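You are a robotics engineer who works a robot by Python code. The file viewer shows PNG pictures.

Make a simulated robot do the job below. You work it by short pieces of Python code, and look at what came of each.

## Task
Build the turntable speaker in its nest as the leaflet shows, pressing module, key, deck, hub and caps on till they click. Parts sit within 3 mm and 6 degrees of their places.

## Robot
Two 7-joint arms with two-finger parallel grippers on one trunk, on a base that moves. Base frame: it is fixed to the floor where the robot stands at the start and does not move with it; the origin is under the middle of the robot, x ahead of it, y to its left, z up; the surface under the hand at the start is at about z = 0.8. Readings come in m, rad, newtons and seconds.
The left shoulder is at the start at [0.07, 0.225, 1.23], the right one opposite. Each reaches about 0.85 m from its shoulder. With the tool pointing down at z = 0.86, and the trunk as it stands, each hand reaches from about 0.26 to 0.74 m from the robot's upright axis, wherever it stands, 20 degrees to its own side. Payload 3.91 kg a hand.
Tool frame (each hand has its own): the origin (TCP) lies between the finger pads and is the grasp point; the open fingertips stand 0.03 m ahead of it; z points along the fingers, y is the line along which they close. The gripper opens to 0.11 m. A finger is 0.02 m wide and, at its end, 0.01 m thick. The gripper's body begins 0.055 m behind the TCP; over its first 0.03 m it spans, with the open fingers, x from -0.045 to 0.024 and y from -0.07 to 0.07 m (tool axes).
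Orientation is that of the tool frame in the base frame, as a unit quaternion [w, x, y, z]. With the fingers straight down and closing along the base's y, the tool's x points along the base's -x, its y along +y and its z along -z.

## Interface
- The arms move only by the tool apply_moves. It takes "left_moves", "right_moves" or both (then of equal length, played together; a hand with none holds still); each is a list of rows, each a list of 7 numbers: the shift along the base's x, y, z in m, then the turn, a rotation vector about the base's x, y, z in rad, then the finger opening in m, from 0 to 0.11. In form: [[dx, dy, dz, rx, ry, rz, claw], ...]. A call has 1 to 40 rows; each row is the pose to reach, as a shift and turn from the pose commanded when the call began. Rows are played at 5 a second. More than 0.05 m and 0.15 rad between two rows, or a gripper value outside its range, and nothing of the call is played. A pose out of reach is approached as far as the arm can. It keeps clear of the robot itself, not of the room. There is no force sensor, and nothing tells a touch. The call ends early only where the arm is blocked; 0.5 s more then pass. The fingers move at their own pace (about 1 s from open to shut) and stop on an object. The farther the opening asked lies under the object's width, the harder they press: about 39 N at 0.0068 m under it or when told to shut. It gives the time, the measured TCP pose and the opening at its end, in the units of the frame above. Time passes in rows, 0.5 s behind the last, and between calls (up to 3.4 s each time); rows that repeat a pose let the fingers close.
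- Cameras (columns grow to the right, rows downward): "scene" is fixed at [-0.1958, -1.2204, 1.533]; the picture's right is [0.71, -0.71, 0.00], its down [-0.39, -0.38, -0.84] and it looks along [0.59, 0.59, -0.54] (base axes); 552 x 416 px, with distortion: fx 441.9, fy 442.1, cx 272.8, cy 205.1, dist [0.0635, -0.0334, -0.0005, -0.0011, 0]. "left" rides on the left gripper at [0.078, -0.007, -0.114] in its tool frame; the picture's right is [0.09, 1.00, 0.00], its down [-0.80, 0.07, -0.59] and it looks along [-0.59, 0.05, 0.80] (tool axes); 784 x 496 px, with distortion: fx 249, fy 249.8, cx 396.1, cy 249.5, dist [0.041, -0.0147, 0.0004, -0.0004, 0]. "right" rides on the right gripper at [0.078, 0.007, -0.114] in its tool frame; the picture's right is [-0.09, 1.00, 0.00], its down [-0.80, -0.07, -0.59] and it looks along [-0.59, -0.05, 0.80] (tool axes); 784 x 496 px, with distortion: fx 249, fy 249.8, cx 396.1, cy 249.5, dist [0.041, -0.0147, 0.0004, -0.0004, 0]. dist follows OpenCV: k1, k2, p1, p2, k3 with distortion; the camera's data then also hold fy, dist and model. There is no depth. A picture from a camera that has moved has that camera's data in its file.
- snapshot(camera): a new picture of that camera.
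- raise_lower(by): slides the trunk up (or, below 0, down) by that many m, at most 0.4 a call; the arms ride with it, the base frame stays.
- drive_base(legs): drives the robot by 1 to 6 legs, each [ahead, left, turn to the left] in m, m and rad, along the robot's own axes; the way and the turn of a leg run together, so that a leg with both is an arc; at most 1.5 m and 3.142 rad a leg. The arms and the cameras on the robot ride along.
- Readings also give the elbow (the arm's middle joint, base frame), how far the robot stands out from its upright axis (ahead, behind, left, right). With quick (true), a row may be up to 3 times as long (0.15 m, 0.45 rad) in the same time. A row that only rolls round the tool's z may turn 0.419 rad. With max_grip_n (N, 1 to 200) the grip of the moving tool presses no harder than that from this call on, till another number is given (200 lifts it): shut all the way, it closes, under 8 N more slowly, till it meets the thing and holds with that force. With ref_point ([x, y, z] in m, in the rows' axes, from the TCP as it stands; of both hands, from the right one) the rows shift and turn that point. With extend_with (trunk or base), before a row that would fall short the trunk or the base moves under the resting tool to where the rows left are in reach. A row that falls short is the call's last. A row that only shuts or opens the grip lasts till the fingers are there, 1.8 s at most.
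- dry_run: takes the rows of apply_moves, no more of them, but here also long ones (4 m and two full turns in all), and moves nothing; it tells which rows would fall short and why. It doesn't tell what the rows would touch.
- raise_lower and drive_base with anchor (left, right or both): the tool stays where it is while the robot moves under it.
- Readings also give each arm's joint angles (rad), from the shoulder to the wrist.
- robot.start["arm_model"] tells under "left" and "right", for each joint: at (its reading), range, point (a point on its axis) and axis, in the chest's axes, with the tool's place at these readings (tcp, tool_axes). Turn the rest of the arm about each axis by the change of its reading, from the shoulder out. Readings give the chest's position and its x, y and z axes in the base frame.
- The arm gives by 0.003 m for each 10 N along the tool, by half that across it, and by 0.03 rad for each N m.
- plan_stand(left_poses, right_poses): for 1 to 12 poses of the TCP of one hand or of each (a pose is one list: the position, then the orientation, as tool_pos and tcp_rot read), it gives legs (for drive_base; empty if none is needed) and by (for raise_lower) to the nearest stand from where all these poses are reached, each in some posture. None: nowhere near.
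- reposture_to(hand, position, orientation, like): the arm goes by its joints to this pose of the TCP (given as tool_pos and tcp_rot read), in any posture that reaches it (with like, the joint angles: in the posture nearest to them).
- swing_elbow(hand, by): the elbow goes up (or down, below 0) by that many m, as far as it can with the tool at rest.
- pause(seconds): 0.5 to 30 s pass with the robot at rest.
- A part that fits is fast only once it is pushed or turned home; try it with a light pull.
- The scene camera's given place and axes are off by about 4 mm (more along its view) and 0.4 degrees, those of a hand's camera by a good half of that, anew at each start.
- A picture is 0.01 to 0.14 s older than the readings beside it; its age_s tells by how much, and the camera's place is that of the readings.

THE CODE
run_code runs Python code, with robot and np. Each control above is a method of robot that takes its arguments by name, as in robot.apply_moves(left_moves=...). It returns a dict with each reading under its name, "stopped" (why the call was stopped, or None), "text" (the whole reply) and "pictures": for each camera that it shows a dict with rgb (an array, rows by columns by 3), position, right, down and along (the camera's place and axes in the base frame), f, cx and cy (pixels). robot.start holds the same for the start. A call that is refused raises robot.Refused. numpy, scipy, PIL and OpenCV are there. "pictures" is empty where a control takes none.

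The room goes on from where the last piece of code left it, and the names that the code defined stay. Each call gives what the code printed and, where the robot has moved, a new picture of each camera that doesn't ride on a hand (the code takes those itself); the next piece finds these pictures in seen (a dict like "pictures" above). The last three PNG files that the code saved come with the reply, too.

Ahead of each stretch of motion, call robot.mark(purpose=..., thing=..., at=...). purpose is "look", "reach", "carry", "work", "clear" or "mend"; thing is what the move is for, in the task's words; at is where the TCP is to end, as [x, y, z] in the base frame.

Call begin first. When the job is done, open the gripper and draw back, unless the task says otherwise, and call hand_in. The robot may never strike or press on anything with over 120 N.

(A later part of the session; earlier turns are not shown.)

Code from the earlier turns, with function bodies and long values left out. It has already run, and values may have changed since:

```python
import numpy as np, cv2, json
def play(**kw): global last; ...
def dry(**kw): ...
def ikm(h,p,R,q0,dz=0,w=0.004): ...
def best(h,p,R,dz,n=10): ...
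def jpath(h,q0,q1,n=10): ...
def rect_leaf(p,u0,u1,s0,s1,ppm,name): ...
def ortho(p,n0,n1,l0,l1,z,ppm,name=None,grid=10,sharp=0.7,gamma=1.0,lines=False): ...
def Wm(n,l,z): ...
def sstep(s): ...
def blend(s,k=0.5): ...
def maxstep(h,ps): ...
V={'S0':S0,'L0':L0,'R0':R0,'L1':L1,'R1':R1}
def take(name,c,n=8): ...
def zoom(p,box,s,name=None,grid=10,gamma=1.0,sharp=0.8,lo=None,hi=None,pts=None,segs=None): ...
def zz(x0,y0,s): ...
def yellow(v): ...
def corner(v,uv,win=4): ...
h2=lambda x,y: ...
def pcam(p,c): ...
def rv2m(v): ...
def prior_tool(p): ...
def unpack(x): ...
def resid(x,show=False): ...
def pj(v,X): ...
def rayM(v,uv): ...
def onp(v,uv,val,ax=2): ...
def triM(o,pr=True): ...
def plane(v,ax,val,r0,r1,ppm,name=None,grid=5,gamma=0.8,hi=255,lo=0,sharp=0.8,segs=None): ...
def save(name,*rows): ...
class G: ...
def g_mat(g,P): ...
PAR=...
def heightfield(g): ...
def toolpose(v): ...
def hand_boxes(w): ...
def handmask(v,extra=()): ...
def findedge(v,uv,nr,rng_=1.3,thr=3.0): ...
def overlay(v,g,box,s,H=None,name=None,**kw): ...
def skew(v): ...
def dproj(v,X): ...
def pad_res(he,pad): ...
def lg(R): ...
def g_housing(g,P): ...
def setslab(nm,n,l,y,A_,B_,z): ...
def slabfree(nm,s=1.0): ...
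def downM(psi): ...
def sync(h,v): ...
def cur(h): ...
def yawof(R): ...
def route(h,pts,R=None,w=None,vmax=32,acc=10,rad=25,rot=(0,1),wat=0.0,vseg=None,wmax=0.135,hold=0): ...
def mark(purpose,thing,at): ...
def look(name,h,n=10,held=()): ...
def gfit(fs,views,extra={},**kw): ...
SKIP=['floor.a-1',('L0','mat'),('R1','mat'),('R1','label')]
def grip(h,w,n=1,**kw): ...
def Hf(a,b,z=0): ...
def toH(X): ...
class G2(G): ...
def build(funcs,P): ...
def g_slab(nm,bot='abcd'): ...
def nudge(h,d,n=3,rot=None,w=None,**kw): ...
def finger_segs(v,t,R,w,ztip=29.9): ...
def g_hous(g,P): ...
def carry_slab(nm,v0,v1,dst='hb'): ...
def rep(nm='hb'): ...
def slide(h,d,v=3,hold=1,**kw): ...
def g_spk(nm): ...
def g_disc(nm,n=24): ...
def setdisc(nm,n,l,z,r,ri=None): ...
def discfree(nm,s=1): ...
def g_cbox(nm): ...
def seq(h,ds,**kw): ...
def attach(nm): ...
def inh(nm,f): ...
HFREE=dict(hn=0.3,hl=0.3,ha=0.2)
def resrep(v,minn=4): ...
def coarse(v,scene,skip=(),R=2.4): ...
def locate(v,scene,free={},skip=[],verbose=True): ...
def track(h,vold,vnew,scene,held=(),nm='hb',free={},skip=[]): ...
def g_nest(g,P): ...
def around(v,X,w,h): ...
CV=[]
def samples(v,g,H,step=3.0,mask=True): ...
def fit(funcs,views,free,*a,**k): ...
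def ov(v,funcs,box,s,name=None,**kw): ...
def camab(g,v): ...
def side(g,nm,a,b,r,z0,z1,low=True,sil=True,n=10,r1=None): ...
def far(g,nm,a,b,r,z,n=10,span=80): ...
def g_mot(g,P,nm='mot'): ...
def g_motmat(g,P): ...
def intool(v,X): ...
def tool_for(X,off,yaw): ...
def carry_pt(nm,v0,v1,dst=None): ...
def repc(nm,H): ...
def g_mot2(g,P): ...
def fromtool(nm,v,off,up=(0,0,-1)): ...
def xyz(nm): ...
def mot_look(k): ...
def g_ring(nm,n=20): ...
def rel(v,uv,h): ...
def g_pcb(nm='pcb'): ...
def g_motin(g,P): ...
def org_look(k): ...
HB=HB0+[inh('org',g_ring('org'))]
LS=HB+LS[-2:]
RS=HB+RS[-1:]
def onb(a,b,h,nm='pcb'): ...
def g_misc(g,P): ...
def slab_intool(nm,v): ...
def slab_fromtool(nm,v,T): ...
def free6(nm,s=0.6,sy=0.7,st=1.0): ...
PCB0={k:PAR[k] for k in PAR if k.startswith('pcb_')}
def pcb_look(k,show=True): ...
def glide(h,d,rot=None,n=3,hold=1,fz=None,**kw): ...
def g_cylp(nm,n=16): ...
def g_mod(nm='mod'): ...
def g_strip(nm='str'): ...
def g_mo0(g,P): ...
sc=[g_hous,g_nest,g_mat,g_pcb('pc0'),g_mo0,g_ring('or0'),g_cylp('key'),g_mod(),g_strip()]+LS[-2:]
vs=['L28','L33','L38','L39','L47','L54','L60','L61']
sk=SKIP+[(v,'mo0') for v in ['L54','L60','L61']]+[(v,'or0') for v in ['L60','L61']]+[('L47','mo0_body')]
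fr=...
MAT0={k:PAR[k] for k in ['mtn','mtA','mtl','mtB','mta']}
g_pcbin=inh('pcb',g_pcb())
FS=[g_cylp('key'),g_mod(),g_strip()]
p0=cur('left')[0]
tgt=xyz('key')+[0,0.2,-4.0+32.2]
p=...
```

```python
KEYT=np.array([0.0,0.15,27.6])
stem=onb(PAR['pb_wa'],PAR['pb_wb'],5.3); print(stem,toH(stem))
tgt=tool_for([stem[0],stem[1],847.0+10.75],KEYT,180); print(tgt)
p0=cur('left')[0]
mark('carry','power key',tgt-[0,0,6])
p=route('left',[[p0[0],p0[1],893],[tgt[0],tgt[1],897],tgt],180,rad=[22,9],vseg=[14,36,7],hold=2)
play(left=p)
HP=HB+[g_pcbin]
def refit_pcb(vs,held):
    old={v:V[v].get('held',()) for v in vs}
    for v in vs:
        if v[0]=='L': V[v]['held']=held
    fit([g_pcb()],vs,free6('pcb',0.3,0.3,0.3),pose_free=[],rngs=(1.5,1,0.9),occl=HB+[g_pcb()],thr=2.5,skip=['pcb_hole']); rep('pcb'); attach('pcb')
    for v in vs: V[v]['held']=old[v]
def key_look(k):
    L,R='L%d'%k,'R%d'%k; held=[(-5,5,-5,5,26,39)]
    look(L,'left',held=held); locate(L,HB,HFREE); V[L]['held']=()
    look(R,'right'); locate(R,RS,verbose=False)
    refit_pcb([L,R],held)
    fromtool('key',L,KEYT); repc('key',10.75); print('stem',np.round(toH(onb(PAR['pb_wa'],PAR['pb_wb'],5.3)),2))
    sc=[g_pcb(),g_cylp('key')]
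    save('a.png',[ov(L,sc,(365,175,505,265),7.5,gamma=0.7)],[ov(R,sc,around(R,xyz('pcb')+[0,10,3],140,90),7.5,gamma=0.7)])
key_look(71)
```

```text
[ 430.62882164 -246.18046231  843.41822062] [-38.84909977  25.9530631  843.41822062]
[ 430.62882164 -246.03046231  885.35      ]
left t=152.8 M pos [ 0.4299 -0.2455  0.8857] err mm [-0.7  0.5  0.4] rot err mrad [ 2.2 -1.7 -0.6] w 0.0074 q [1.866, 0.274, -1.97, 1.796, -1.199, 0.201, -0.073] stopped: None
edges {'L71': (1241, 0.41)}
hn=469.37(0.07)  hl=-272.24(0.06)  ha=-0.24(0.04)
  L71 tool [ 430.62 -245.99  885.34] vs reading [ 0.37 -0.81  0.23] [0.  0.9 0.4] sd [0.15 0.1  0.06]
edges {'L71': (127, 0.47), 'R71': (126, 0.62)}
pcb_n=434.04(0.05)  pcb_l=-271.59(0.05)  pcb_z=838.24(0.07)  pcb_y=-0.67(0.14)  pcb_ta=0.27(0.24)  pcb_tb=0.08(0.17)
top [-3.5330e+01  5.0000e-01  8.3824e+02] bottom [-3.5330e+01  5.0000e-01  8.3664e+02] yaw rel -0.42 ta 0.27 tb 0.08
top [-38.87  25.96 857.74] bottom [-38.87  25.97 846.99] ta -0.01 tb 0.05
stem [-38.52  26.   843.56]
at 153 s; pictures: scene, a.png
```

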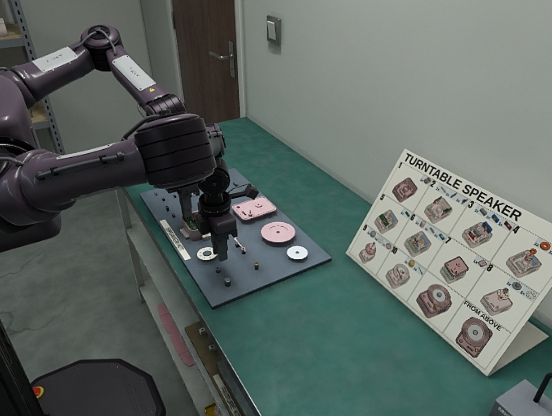

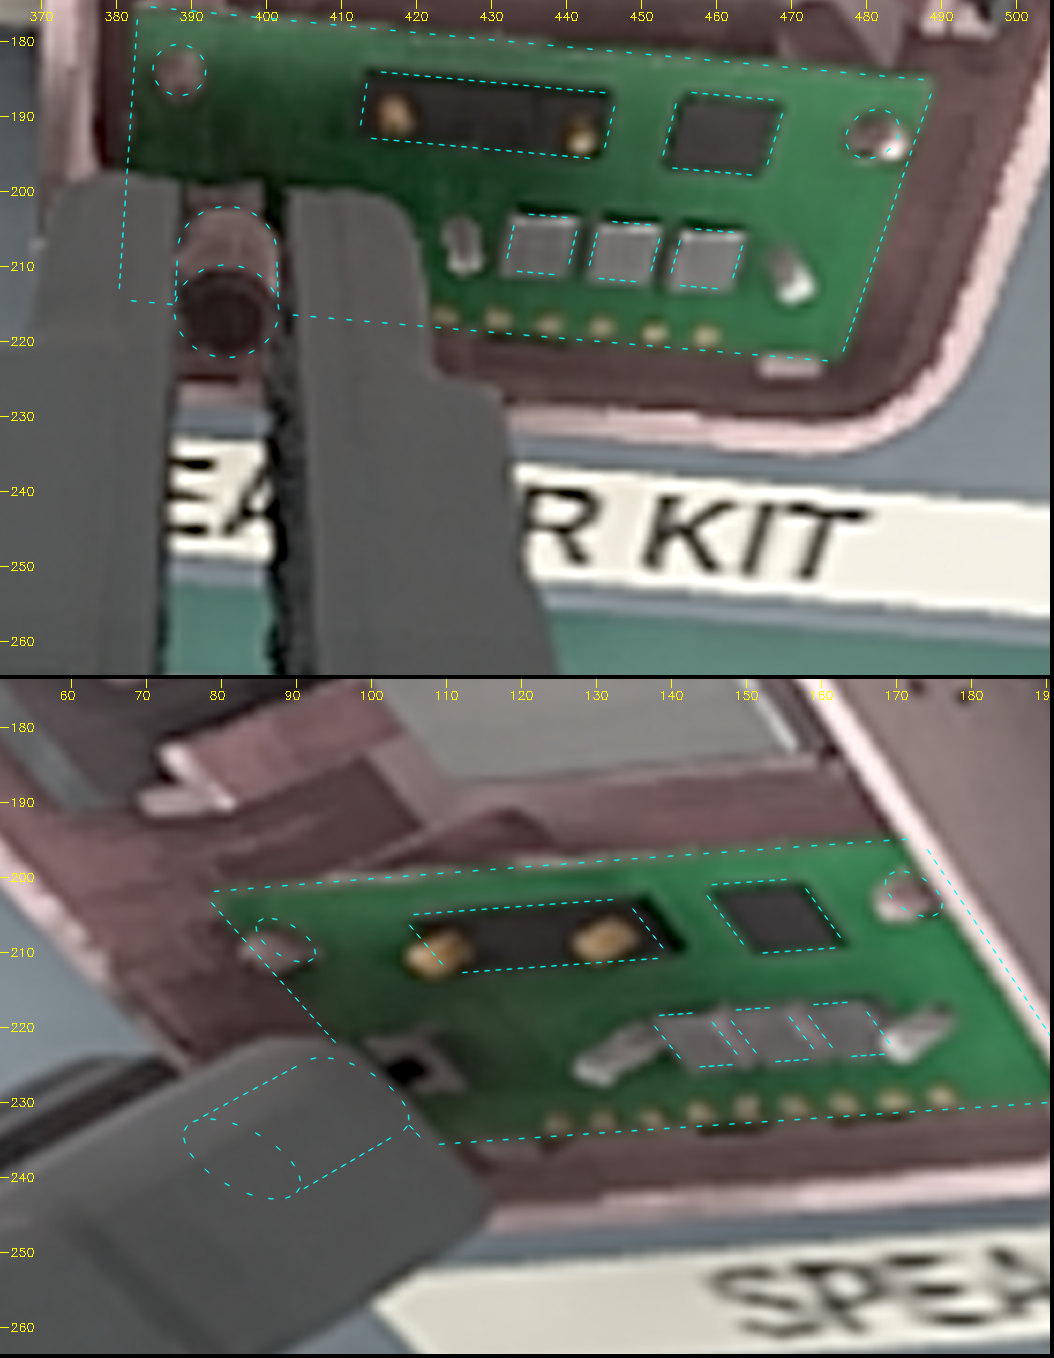

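```python
V['L71']['held']=[(-5,5,-5,5,26,39)]
fit(HB+[g_pcb()],['L71','R71'],dict(free6('pcb',0.5,0.5,0.3),hn=0.2,hl=0.2,ha=0.1),rngs=(1.3,1,0.9,0.8),thr=2.5,skip=SKIP+['pcb_hole','bar_v','port']); rep('pcb'); attach('pcb')
V['L71']['held']=()
resrep('L71',3); 
fromtool('key','L71',KEYT); repc('key',10.75); print('stem',np.round(toH(onb(PAR['pb_wa'],PAR['pb_wb'],5.3)),2))
def g_stem(g,P):
    z=P['pcb_z']; g.frame(P['pcb_n'],P['pcb_l'],P['pcb_y'],P.get('pcb_ta',0),P.get('pcb_tb',0),z)
    g.arc('stem_top',P['pb_wa'],P['pb_wb'],z+5.3,1.5,n=10); side(g,'stem',P['pb_wa'],P['pb_wb'],1.5,z+P['pb_wh'],z+5.3,n=6)
sc=[g_pcb(),g_cylp('key'),g_stem]
save('a.png',[ov('L71',sc,(378,175,455,230),12,gamma=0.6,hi=200)],[ov('R71',sc,(85,200,150,242),14,gamma=0.6,hi=200)])
save('b.png',[zoom(V['L71'],(380,190,410,230),16,gamma=0.6,hi=150),ov('L33',[g_pcb('pc0')],(505,80,540,110),16)])
```

```text
edges {'L71': (1294, 0.38), 'R71': (1093, 0.35)}
pcb_n=434.03(0.07)  pcb_l=-271.62(0.07)  pcb_z=838.29(0.08)  pcb_y=-0.86(0.15)  pcb_ta=0.02(0.25)  pcb_tb=0.14(0.17)  hn=469.29(0.04)  hl=-272.28(0.05)  ha=-0.25(0.03)
  L71 tool [ 430.56 -246.04  885.32] vs reading [ 0.31 -0.86  0.22] [0.2 0.9 0.3] sd [0.13 0.09 0.06]
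  R71 tool [ 431.54 -457.82  890.44] vs reading [0.66 0.25 0.17] [ 0.2  1.  -0.2] sd [0.18 0.12 0.1 ]
top [-3.5260e+01  5.0000e-01  8.3829e+02] bottom [-3.5260e+01  5.1000e-01  8.3669e+02] yaw rel -0.60 ta 0.02 tb 0.14
bat_bot.a+1:7/-0.52 bat_sh.a+1:7/-0.24 bat_sh.b+1:17/-0.06 bat_sh.b-1:26/0.49 bat_top.a0:8/0.65 bat_top.b0:31/0.03 bat_top.b1:19/0.51 batf.a0:17/-0.24 batf.a1:19/0.48 batside.b0:15/0.19 batside.b1:15/-0.32 batside_bot.b1:14/0.23 batside_v:5/0.05 floor.b+1:13/-0.19 floor.b-1:3/0.06 floor.c:9/0.04 label.a0:23/0.10 label.a1:24/0.20 label.b0:5/0.12 label.b1:5/0.08 mat.a0:34/-0.09 mat.b0:3/0.03 mat.b1:13/-0.09 mring:20/0.14 mring_f:3/-0.14 mring_i:16/-0.18 nest.a0:4/0.06 nest.a1:6/0.13 nest.b0:21/-0.63 nest.b1:35/0.15 nest2.b0:5/0.22 org:20/-0.06 org_i:20/-0.20 org_low@L71:9/0.32 pcb_chip.a0:4/0.34 pcb_chip.a1:4/-0.08 pcb_chip.b0:3/0.10 pcb_chip.b1:3/-0.06 pcb_pad.a0:6/0.57 pcb_pad.a1:6/0.17 pcb_pad.b0:6/-0.08 pcb_pad.b1:6/0.25 pcb_sock.a0:9/0.05 pcb_sock.a1:11/-0.57 pcb_top.a0:11/-0.42 pcb_top.a1:35/-0.26 pcb_top.b0:11/-0.17 pcb_top.b1:6/0.03 rad.b0:22/-0.19 rad.b1:8/0.80 rad_bot.b0:22/0.15 rad_v:3/0.01 rend.a0:5/0.02 rend.a1:4/0.01 rim_i.a+1:40/-0.18 rim_i.a-1:10/-0.29 rim_i.b+1:34/-0.02 rim_i.b-1:40/0.08 rim_i.c:15/0.04 rim_o.a+1:40/-0.11 rim_o.a-1:12/0.01 rim_o.b+1:35/-0.25 rim_o.b-1:40/-0.28 rim_o.c:15/-0.05 rrib.b0:7/0.49 rrib.b1:7/0.10 rrib_v:5/-0.19 send.a0:4/0.08 send.a1:3/-0.40 spk.b0:27/0.41 spk.b1:35/0.43 spk_m0:14/-0.16 spk_m1:8/-0.30 spk_v:4/-0.04 srib.b0:7/-0.07 srib.b1:7/-0.07 srib_v:25/0.07 wt_bot.a+1:6/-0.37 wt_bot.b-1:3/-0.47 wt_sh.a+1:3/0.09 wt_sh.a-1:6/-0.53 wt_sh.b+1:14/0.25 wt_sh.b-1:14/0.37 wt_top.a0:6/0.10 wt_top.a1:6/0.24 wt_top.b0:12/-0.32 wt_top.b1:10/0.16 wtend.b0:14/0.46 wtend.b1:8/-0.45 wtend_bot.b1:8/0.42 wtend_v:4/-0.11 wtside.a0:22/-0.09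 wtside.a1:10/0.09
top [-38.86  25.95 857.72] bottom [-38.86  25.96 846.97] ta -0.01 tb 0.06
stem [-38.34  26.01 843.65]
at 153 s; pictures: a.png, b.png
```

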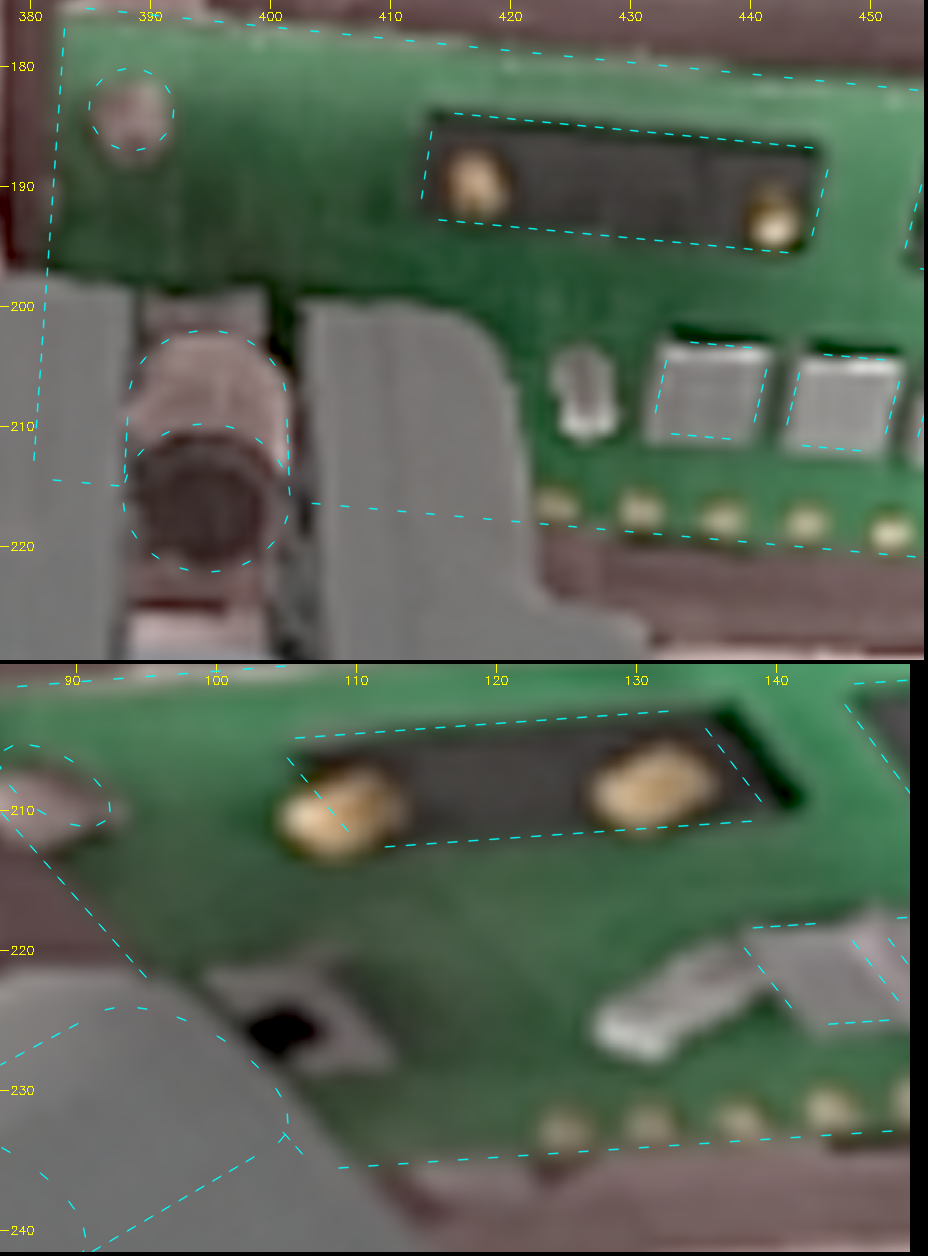

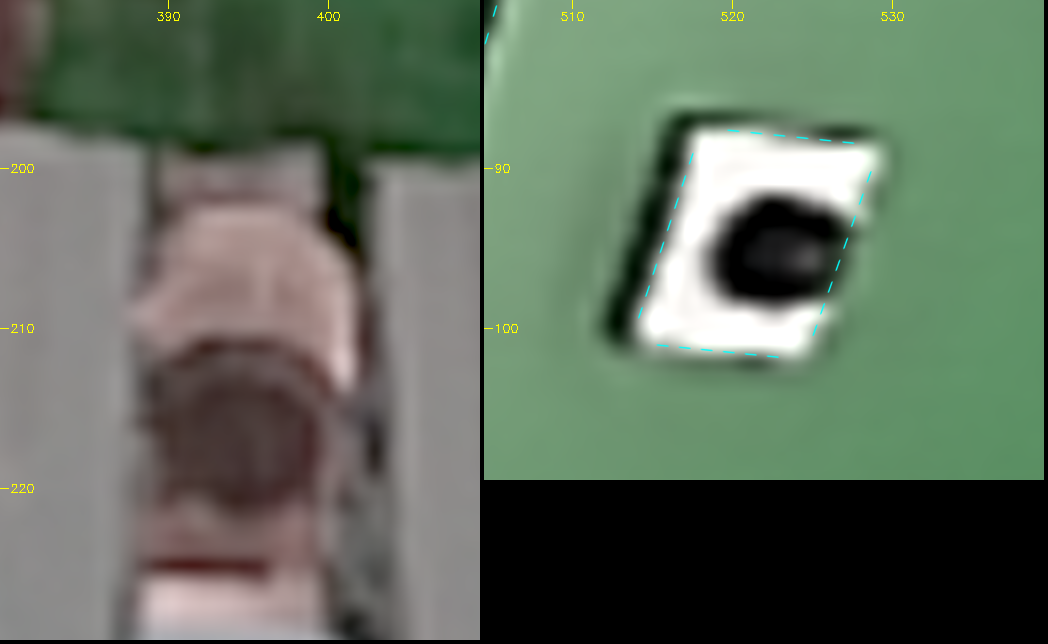

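```python
for z in (839.8,840.2,840.6):
    print(z,np.round(toH(onp('R71',(105.7,224.9),z)),2),np.round(np.array(toH(onp('L71',(394.7,198.9),z)))-[2.85,0,0],2),np.round(toH(onp('L71',(394.7,202.2),z+6.5))-np.array([4.32,0,0]),2))
def blob(v,uv,r=3.0,ch=None):
    x0,y0=int(round(uv[0])),int(round(uv[1])); R_=int(r+2); im=V[v]['f32'][y0-R_:y0+R_+1,x0-R_:x0+R_+1]; im=im[...,0] if ch is None else ch(im)
    Y,X=np.mgrid[y0-R_:y0+R_+1,x0-R_:x0+R_+1]; c=np.array(uv,float)
    for _ in range(4):
        d=np.hypot(X-c[0],Y-c[1]); bg=np.percentile(im[d<r+1],25); w=np.clip(im-bg,0,None)**1.5*np.clip(r+0.5-d,0,1); c=np.array([(w*X).sum(),(w*Y).sum()])/w.sum()
    return c
def tob(X,nm='pcb'):
    y=np.radians(PAR[nm+'_y']); d=np.array(X)-xyz(nm); return np.array([np.cos(y)*d[0]+np.sin(y)*d[1],-np.sin(y)*d[0]+np.cos(y)*d[1],d[2]])
d33=[(526,115.3),(535.3,116.2),(544.5,117),(553.7,118),(563,118.8),(572.3,119.6),(581.5,120.5),(590.7,121.4),(599.7,122.3)]
DOT=np.array([tob(onp('L33',blob('L33',uv),PAR['pc0_z']+0.3),'pc0') for uv in d33]); print(np.round(DOT,2))
for i in range(3,9):
    X=onb(DOT[i,0],DOT[i,1],0.3); a=blob('L71',pj('L71',X),2.5); b=blob('R71',pj('R71',X),2.5); Y=triM({'L71':a,'R71':b},False); print(i,np.round(a-pj('L71',X),2),np.round(b-pj('R71',X),2),np.round(Y-X,2))
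```

```text
839.8 [-39.39  27.4  839.8 ] [-38.57  26.33 839.8 ] [-39.31  26.36 846.3 ]
840.2 [-39.19  26.85 840.2 ] [-38.38  26.35 840.2 ] [-39.12  26.37 846.7 ]
840.6 [-39.    26.32 840.6 ] [-38.2   26.36 840.6 ] [-38.93  26.4  847.1 ]
[[-11.96  18.61   0.3 ]
 [-11.95  13.56   0.3 ]
 [-11.95   8.59   0.3 ]
 [-11.96   3.62   0.3 ]
 [-11.97  -1.43   0.3 ]
 [-11.96  -6.37   0.3 ]
 [-11.97 -11.42   0.3 ]
 [-11.95 -16.47   0.3 ]
 [-11.97 -21.44   0.3 ]]
3 [-1.88  1.32] [-0.68  0.94] [-0.95  1.18 -0.  ]
4 [-0.48  0.74] [-0.65  0.45] [-0.26  0.33  0.41]
5 [-0.3   0.89] [-0.49  1.49] [-0.58  0.23  0.73]
6 [-0.47  0.73] [-0.65  0.87] [-0.37  0.35  0.53]
7 [-0.4   1.03] [-0.52  0.83] [-0.47  0.27  0.55]
8 [-0.38  0.72] [-0.56  1.11] [-0.44  0.31  0.58]
at 153 s; pictures: none, as the robot has not moved
```

```python
KEYT=np.array([0.0,-0.15,27.6])
seq('left',[(0,0,-1.2),(0,0,-2.6),(0,0,-4),(0,0,-5),(0,0,-5)])
def key_look(k):
    L,R='L%d'%k,'R%d'%k; held=[(-5,5,-5,5,26,39)]
    look(L,'left',held=held); locate(L,HB,HFREE); V[L]['held']=()
    look(R,'right'); locate(R,RS,verbose=False)
    fromtool('key',L,KEYT); repc('key',10.75)
    sc=[g_pcb(),g_cylp('key')]
    save('a.png',[ov(L,sc,(365,175,505,245),7.5,gamma=0.7)],[ov(R,sc,(70,190,210,260),7.5,gamma=0.7)],[zoom(V[v],(380,190,410,230),8,gamma=0.6,hi=150) for v in ['L71',L]])
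PAR['pcb_n']-=0.4; PAR['pcb_y']=-0.5; attach('pcb')
key_look(72)
```

```text
left t=153.9 M pos [ 0.4309 -0.2448  0.8805] err mm [0.3 1.2 0.1] rot err mrad [ 0.3 -2.  -0.6] w 0.0074 q [1.857, 0.272, -1.976, 1.791, -1.194, 0.192, -0.079] stopped: None
edges {'L72': (1226, 0.41)}
hn=469.32(0.07)  hl=-272.29(0.06)  ha=-0.25(0.04)
  L72 tool [ 431.49 -245.36  881.08] vs reading [ 0.52 -0.93  0.49] [-0.1  1.2  0.3] sd [0.15 0.1  0.06]
top [-37.91  26.94 853.48] bottom [-37.9   26.95 842.73] ta 0.07 tb 0.05
at 154 s; pictures: scene, a.png
```

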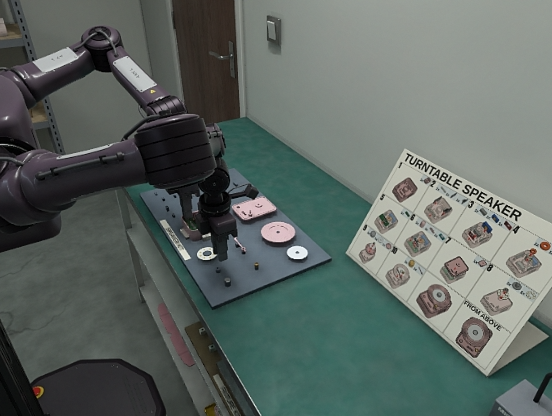

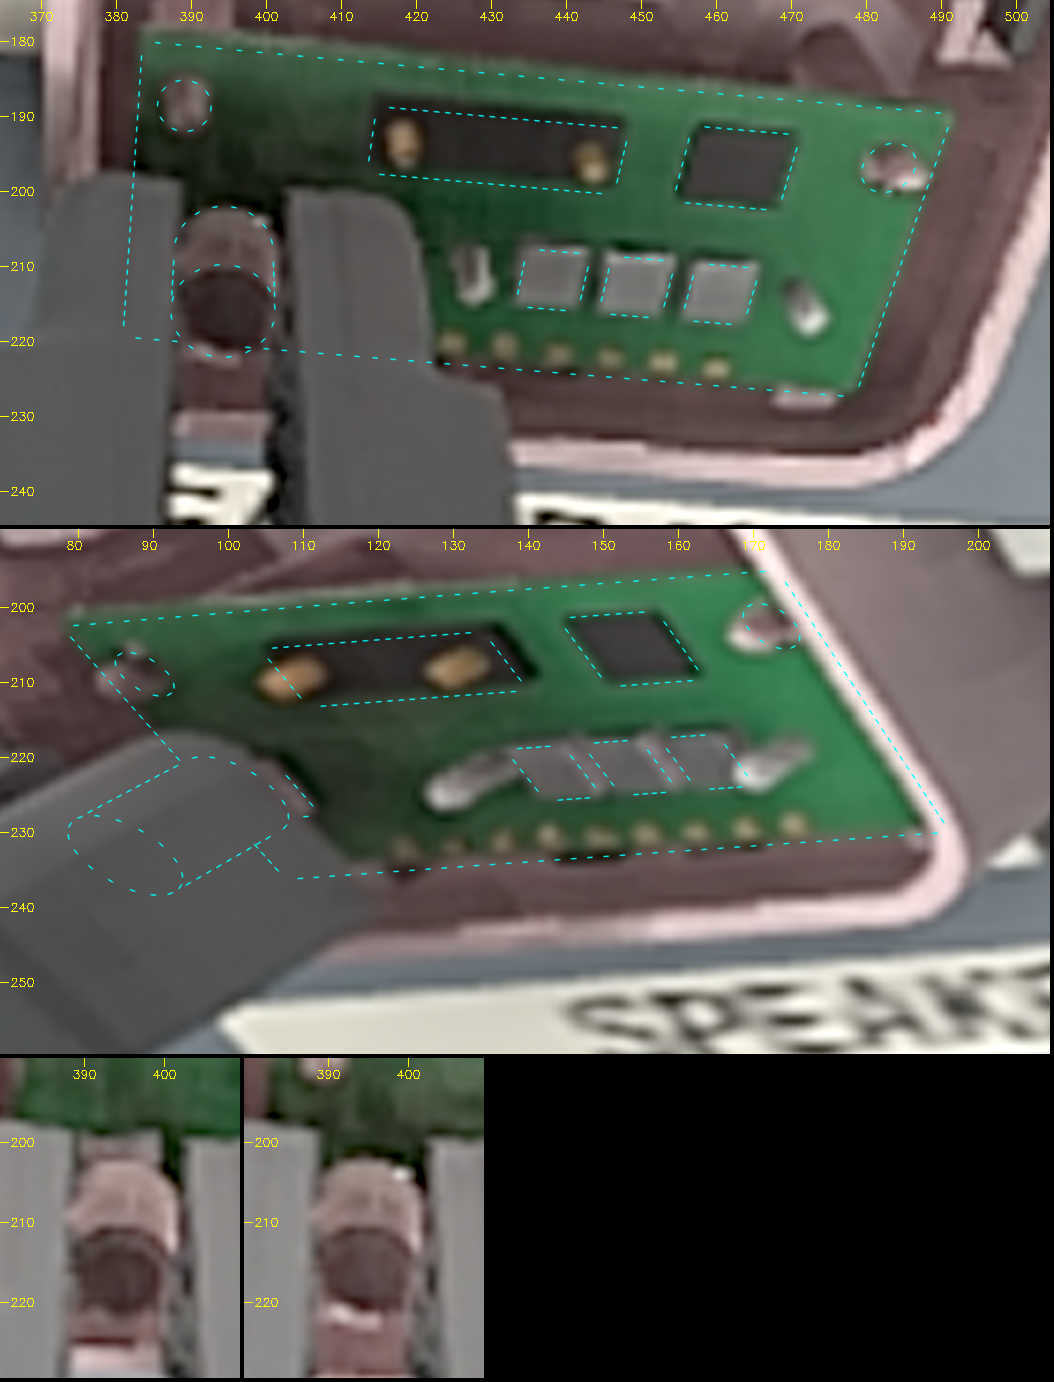

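```python
DOT=np.array([tob(onp('L33',blob('L33',uv),PAR['pc0_z']+0.8),'pc0') for uv in d33])
def dots(k,idx=range(4,9),kk=None):
    L,R='L%d'%k,'R%d'%(kk or k); out=[]
    for i in idx:
        X=onb(DOT[i,0],DOT[i,1],0.8); a=blob(L,pj(L,X),2.5); b=blob(R,pj(R,X),2.5); out.append(triM({L:a,R:b},False)-X)
    print(k,np.round(np.mean(out,0),2),np.round(np.std(out,0),2))
dots(71);dots(72)
def flow(v0,v1,X,r=5):
    c=pj(v0,X); x0,y0=int(round(c[0])),int(round(c[1])); A=V[v0]['f32'][y0-r:y0+r+1,x0-r:x0+r+1]; best=None
    Y,Xx=np.mgrid[y0-r:y0+r+1,x0-r:x0+r+1].astype(np.float32); d0=pj(v1,X)-c
    A=A-A.mean((0,1))
    for dx in np.arange(-4,4.01,0.1):
        for dy in np.arange(-4,4.01,0.1):
            B=cv2.remap(V[v1]['f32'],Xx+np.float32(dx+d0[0]),Y+np.float32(dy+d0[1]),cv2.INTER_LINEAR); B=B-B.mean((0,1)); s=(A*B).sum()/np.sqrt((A*A).sum()*(B*B).sum())
            if best is None or s>best[0]: best=(s,dx,dy)
    return np.round(best,2)
for nm,X in [('pinL',onb(8.3,12,4)),('pinR',onb(8.3,-4,4)),('chip',onb(7.9,-12.7,1)),('peg',onb(-3.4,4.2,5)),('peg2',onb(-3.4,-26,5))]: print(nm,flow('R71','R72',X),flow('L71','L72',X))
```

```text
71 [-0.16  0.03  0.06] [0.14 0.05 0.11]
72 [-0.04  0.39  0.01] [0.16 0.05 0.15]
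pinL [ 0.96  0.   -0.8 ] [ 0.94 -0.4  -0.6 ]
pinR [ 0.99 -0.4  -0.3 ] [ 0.93 -0.1  -0.6 ]
chip [ 0.98 -0.3  -0.2 ] [ 0.98  0.   -0.5 ]
peg [ 0.94 -0.6  -0.7 ] [ 0.91  0.1  -0.5 ]
peg2 [ 0.99 -0.3  -0.1 ] [ 0.97 -0.3  -0.1 ]
at 154 s; pictures: none, as the robot has not moved
```

```python
mark('work','power key',cur('left')[0]+[-0.6,-0.5,-3])
seq('left',[(-0.7,-0.6,0),(-0.7,-0.6,-1.0),(-0.7,-0.6,-2.0),(-0.7,-0.6,-3.0),(-0.7,-0.6,-3.0)])
key_look(73); dots(73); print(cur('left')[0])
```

```text
left t=155.0 M pos [ 0.4298 -0.2463  0.8799] err mm [-0.2  0.4  2.6] rot err mrad [ 2.5 -3.7 -0.6] w 0.0074 q [1.854, 0.269, -1.977, 1.787, -1.192, 0.19, -0.079] stopped: None
edges {'L73': (1248, 0.4)}
hn=469.33(0.07)  hl=-272.31(0.07)  ha=-0.23(0.04)
  L73 tool [ 430.87 -246.12  879.91] vs reading [ 0.13 -0.02  0.53] [-0.2  1.8  0.4] sd [0.14 0.1  0.06]
top [-38.52  26.21 852.31] bottom [-38.5   26.22 841.56] ta 0.09 tb 0.06
73 [-0.06  0.29 -0.05] [0.15 0.06 0.17]
[ 429.92882164 -246.63046231  877.35      ]
at 155 s; pictures: scene, a.png
```

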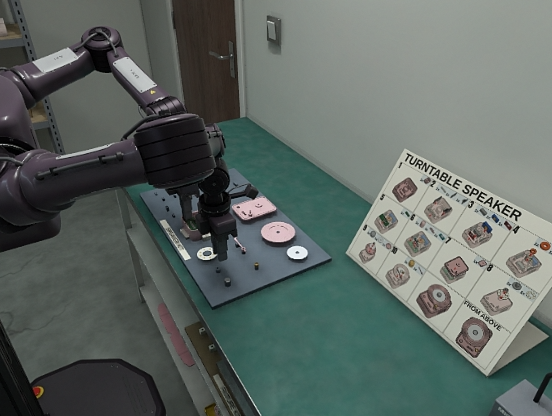

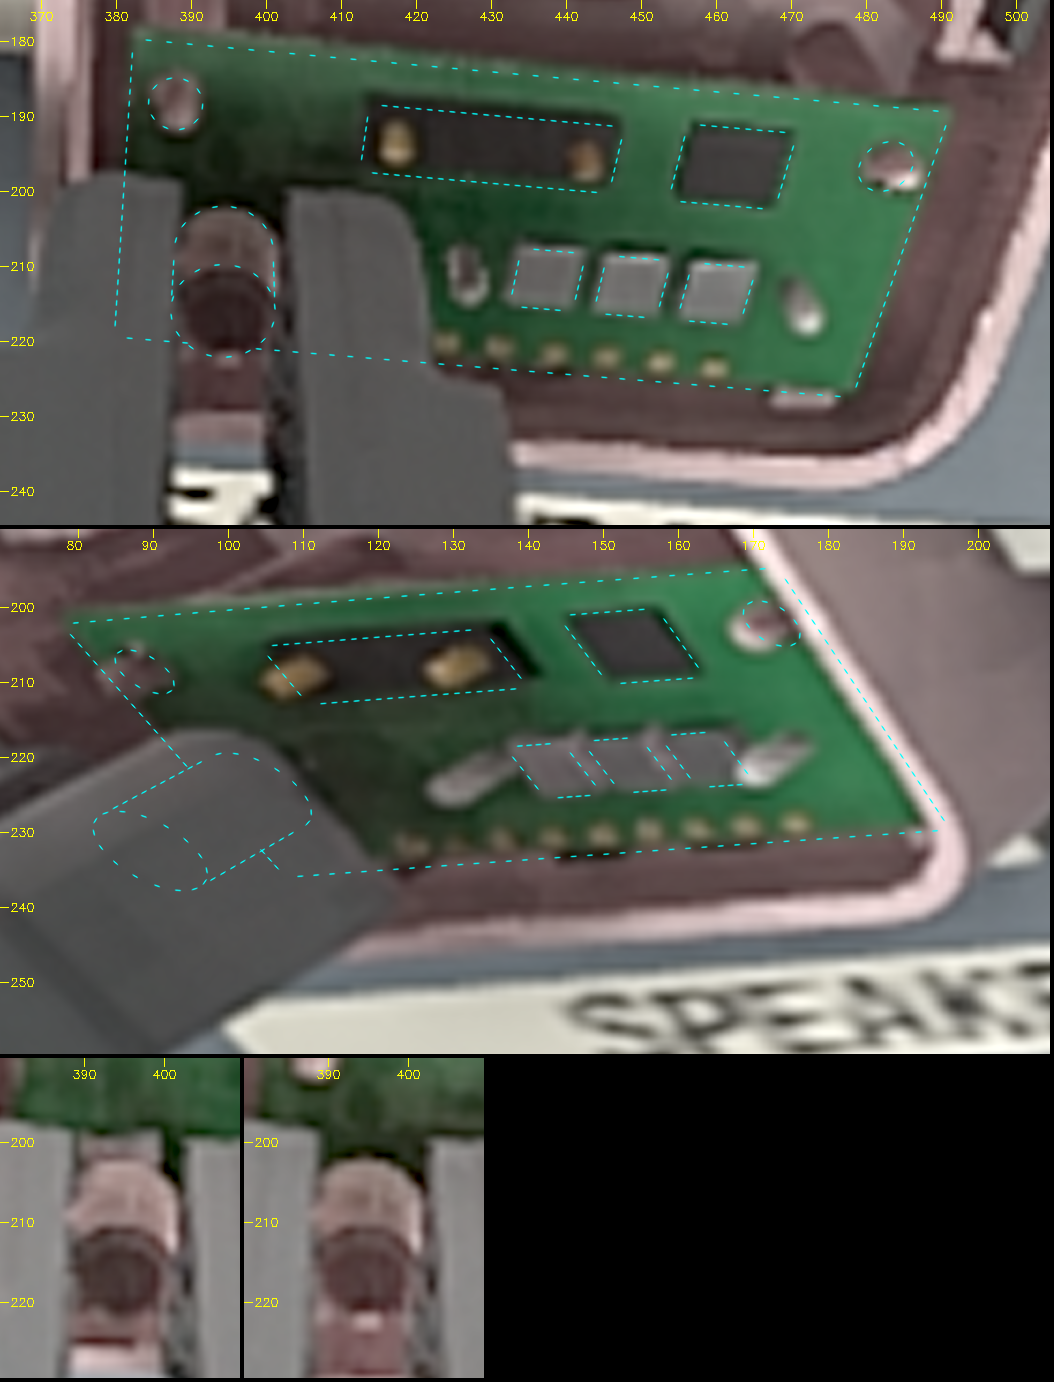

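```python
seq('left',[(0,0,-1.3),(0,0,-2.6),(0,0,-2.6)])
key_look(74); dots(74); print(cur('left')[0])
```

```text
left t=155.7 M pos [ 0.4298 -0.2448  0.8793] err mm [-0.1  1.8  4.6] rot err mrad [ 0.8 -5.9 -0.6] w 0.0074 q [1.85, 0.271, -1.977, 1.789, -1.19, 0.183, -0.077] stopped: None
edges {'L74': (1244, 0.38)}
hn=469.32(0.07)  hl=-272.35(0.07)  ha=-0.18(0.04)
  L74 tool [ 430.95 -245.93  878.83] vs reading [ 0.95 -0.72  0.36] [ 0.8  1.7 -0. ] sd [0.14 0.1  0.06]
top [-38.35  26.47 851.23] bottom [-38.31  26.48 840.48] ta 0.21 tb 0.04
74 [-0.06  0.1  -0.06] [0.11 0.03 0.12]
[ 429.92882164 -246.63046231  874.75      ]
at 156 s; pictures: scene, a.png
```

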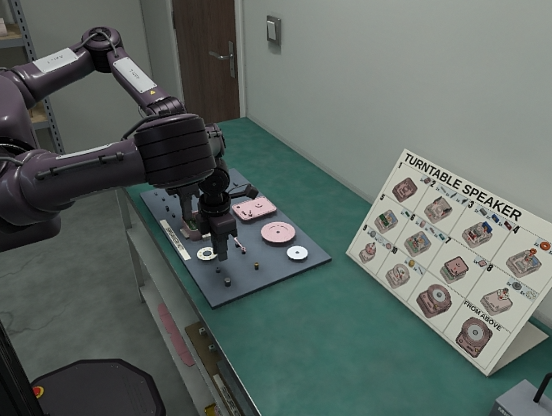

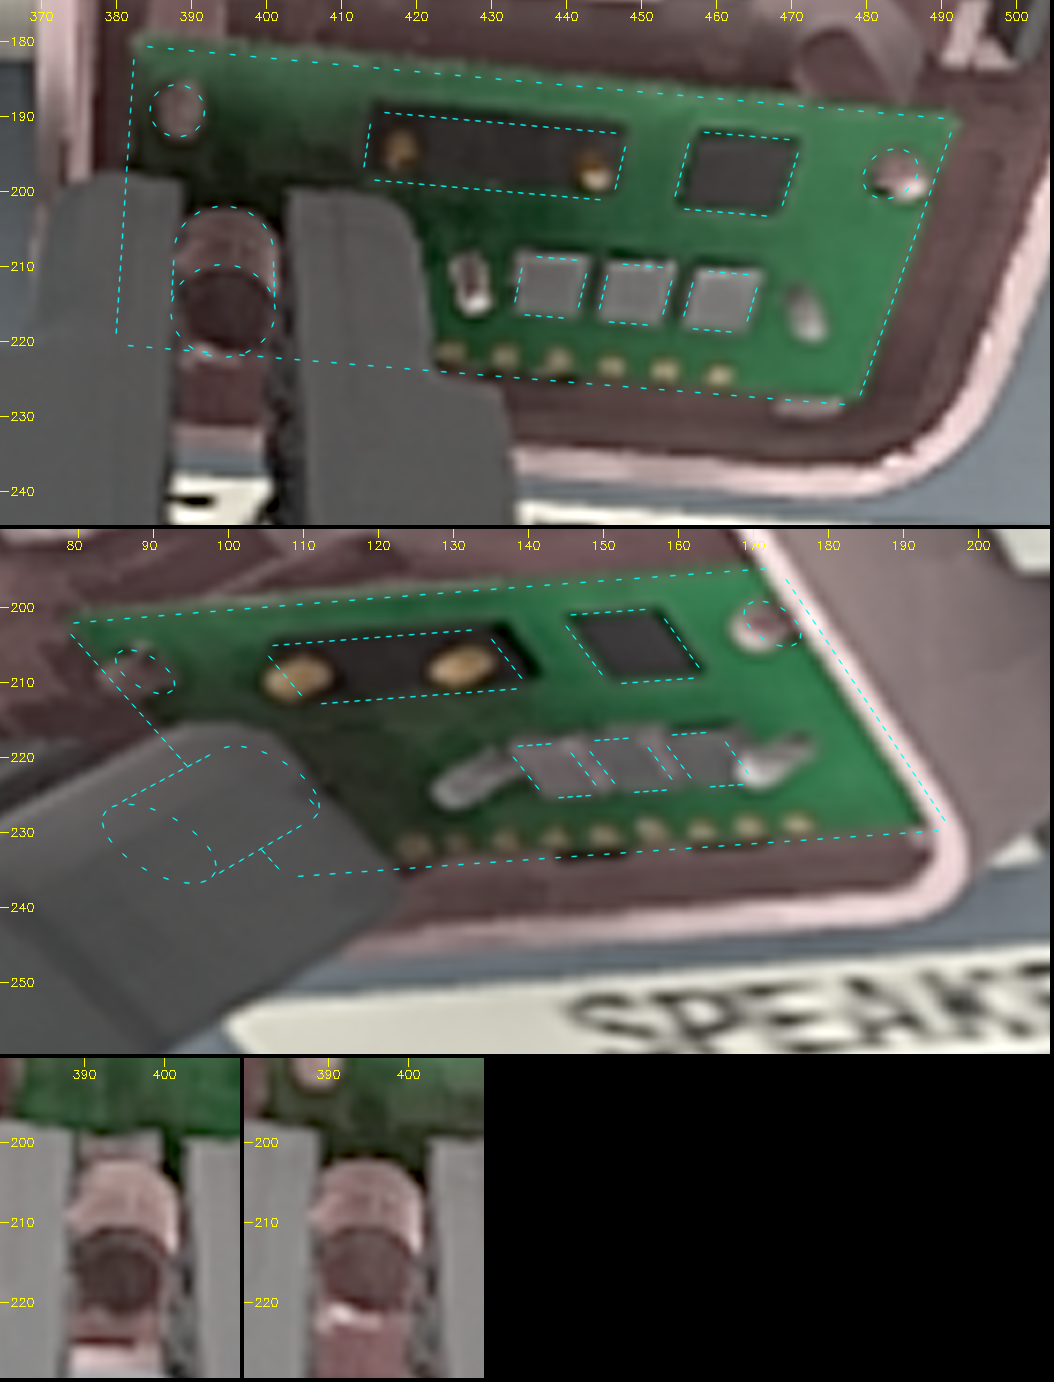

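```python
seq('left',[(0.3,0.2,-1.2),(0.3,0.2,-1.2),(0.4,0.3,1.5),(0.5,0.3,4),(0.5,0.3,5.6),(0.5,0.3,6.0),(0.5,0.3,6.0)])
key_look(75); dots(75); print(cur('left')[0])
for nm,X in [('pinL',onb(8.3,12,4)),('peg',onb(-3.4,4.2,5)),('peg2',onb(-3.4,-26,5))]: print(nm,flow('R74','R75',X),flow('L74','L75',X))
```

```text
left t=157.2 M pos [ 0.4299 -0.245   0.8799] err mm [-0.5  1.3 -0.8] rot err mrad [ 0.5 -4.  -0.6] w 0.0074 q [1.854, 0.274, -1.974, 1.794, -1.196, 0.188, -0.075] stopped: None
edges {'L75': (1257, 0.41)}
hn=469.36(0.07)  hl=-272.36(0.07)  ha=-0.19(0.04)
  L75 tool [ 430.45 -245.97  880.37] vs reading [ 0.54 -0.61  0.52] [0.8 1.6 0.1] sd [0.14 0.11 0.06]
top [-38.97  26.43 852.77] bottom [-38.96  26.43 842.02] ta 0.06 tb 0.03
75 [-0.44 -0.07  1.16] [0.08 0.06 0.17]
[ 430.42882164 -246.33046231  880.75      ]
pinL [ 0.97 -1.7   1.5 ] [0.92 0.3  1.7 ]
peg [ 0.95 -1.    1.6 ] [0.92 0.   1.5 ]
peg2 [ 0.98 -0.8   0.8 ] [0.99 0.6  1.1 ]
at 157 s; pictures: scene, a.png
```

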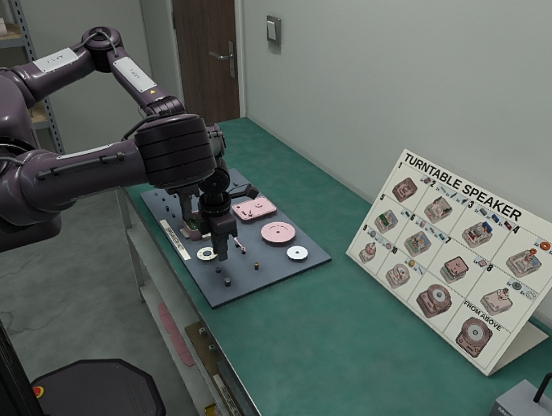

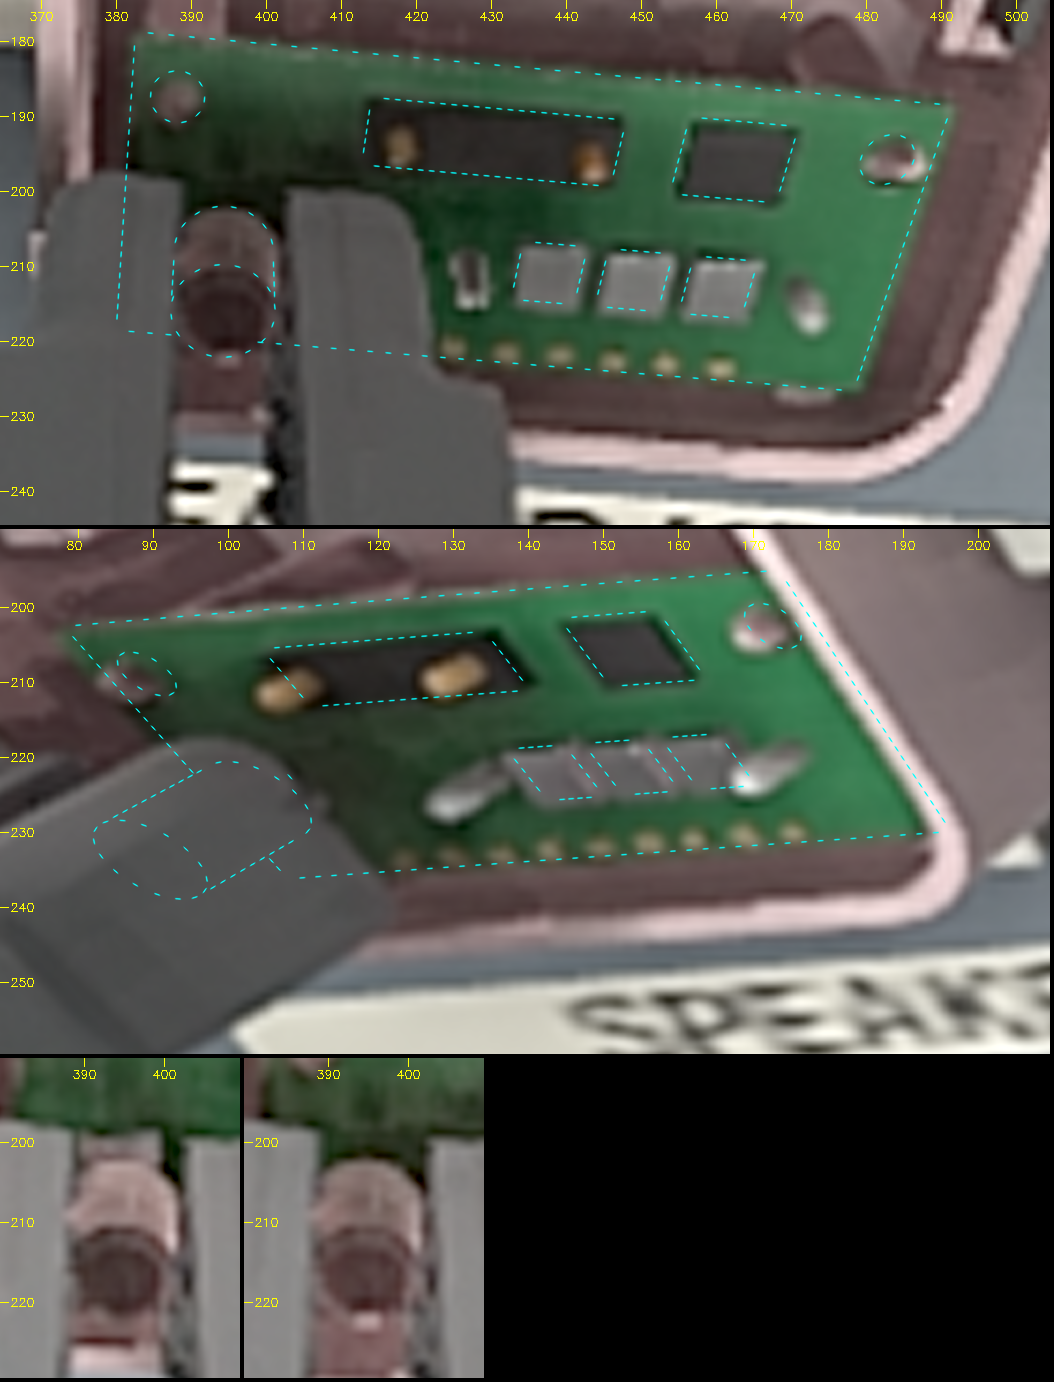

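```python
nudge('left',[0.2,0,-1.3],2)
mark('clear','power key',[430.6,-246.3,895])
grip('left',16)
key_look(76); dots(76)
fit([g_cylp('key')],['L76'],{'key_n':0.5,'key_l':0.5,'key_z':0.3},pose_free=[],occl=False); repc('key',10.75)
```

```text
left t=157.7 M pos [ 0.4286 -0.245   0.88  ] err mm [-2.   1.3  0.6] rot err mrad [ 2.2 -1.7 -0.6] w 0.0074 q [1.852, 0.271, -1.974, 1.791, -1.196, 0.188, -0.075] stopped: None
left t=158.5 M pos [ 0.4286 -0.2456  0.8793] err mm [-2.1  0.8 -0.1] rot err mrad [ 2.2 -1.7 -0.6] w 0.0166 q [1.852, 0.269, -1.976, 1.787, -1.196, 0.188, -0.077] stopped: None
edges {'L76': (1233, 0.4)}
hn=469.35(0.07)  hl=-272.30(0.07)  ha=-0.20(0.04)
  L76 tool [ 430.68 -246.23  879.2 ] vs reading [ 0.99 -0.61 -0.2 ] [-0.   1.4  0.3] sd [0.14 0.1  0.06]
top [-38.76  26.14 851.6 ] bottom [-38.76  26.16 840.85] ta 0.00 tb 0.11
76 [-0.42 -0.04 -0.11] [0.29 0.41 0.27]
edges {'L76': (23, 0.42)}
key_n=430.49(0.17)  key_l=-246.18(0.08)  key_z=851.79(0.28)
top [-38.96  25.99 851.79] bottom [-38.95  26.01 841.04] ta 0.00 tb 0.11
at 159 s; pictures: scene, a.png
```

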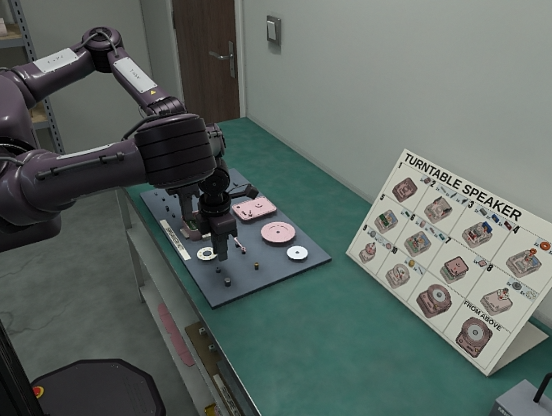

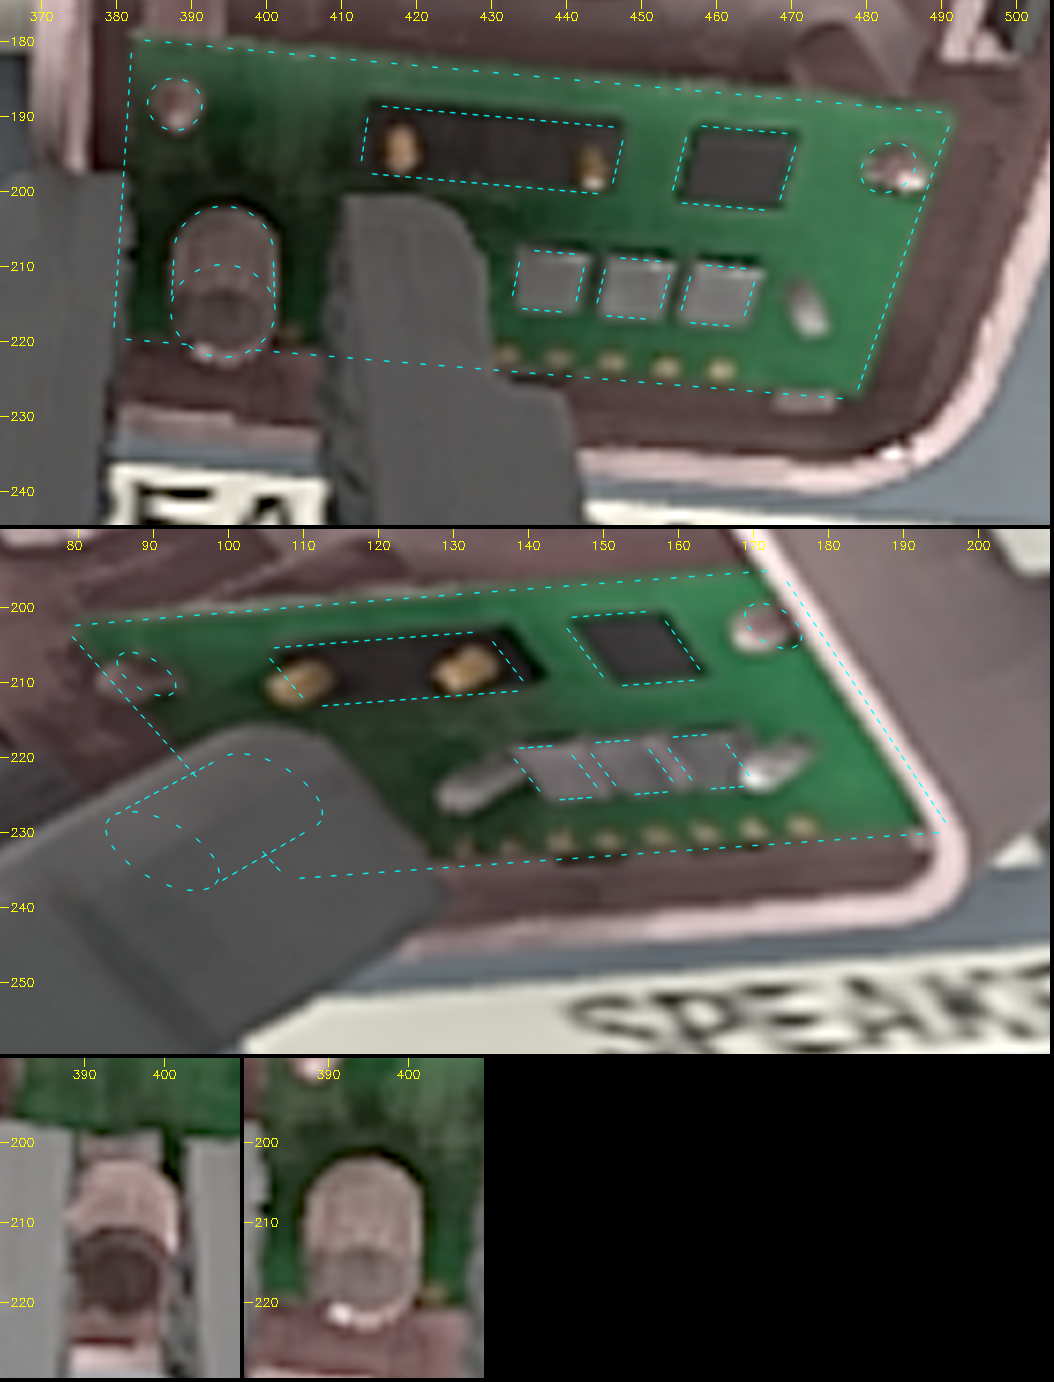

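```python
PAR.update(key_z=851.3,key_ta=0,key_tb=0); attach('key')
sync('left','L76'); p0=cur('left')[0]
tgt=xyz('str')+[0,0.1,PAR['st_h']-5.2+32.2]; print(tgt)
p=route('left',[[p0[0],p0[1],896],[tgt[0],tgt[1],884],tgt],181,rad=[9,24],vseg=[12,38,10],hold=2)
mark('reach','key strip',tgt); play(left=p)
FS=[g_mod(),g_strip()]
look('L77','left'); CV[:]=['L77']; print(coarse('L77',FS+[g_mat])); fit(FS+[g_mat],['L77'],{},skip=SKIP)
print(np.round(slab_intool('str','L77'),3))
save('a.png',[zoom(V['L77'],(0,0,784,330),1.6,grid=50)],[ov('L77',FS,(360,155,500,245),8,gamma=0.7)])
```

```text
[621.05518845  -3.35156725 848.66297919]
left t=162.4 M pos [ 0.6202 -0.0032  0.8499] err mm [-0.9  0.1  1.2] rot err mrad [-1.4 -4.2  0.1] w 0.0166 q [1.752, 0.431, -2.231, 1.004, -1.14, 0.442, -0.942] stopped: None
[-0.9 -0.6 -0.9]
edges {'L77': (175, 0.31)}
  L77 tool [619.29  -3.84 848.81] vs reading [-0.69 -0.5  -0.47] [-0.4  0.6 -2.3] sd [0.18 0.18 0.16]
[[ 1.656e+00 -4.320e-01  3.582e+01]
 [ 0.000e+00  1.000e+00  2.000e-03]
 [ 1.000e+00 -0.000e+00  3.000e-03]]
at 162 s; pictures: scene, a.png
```

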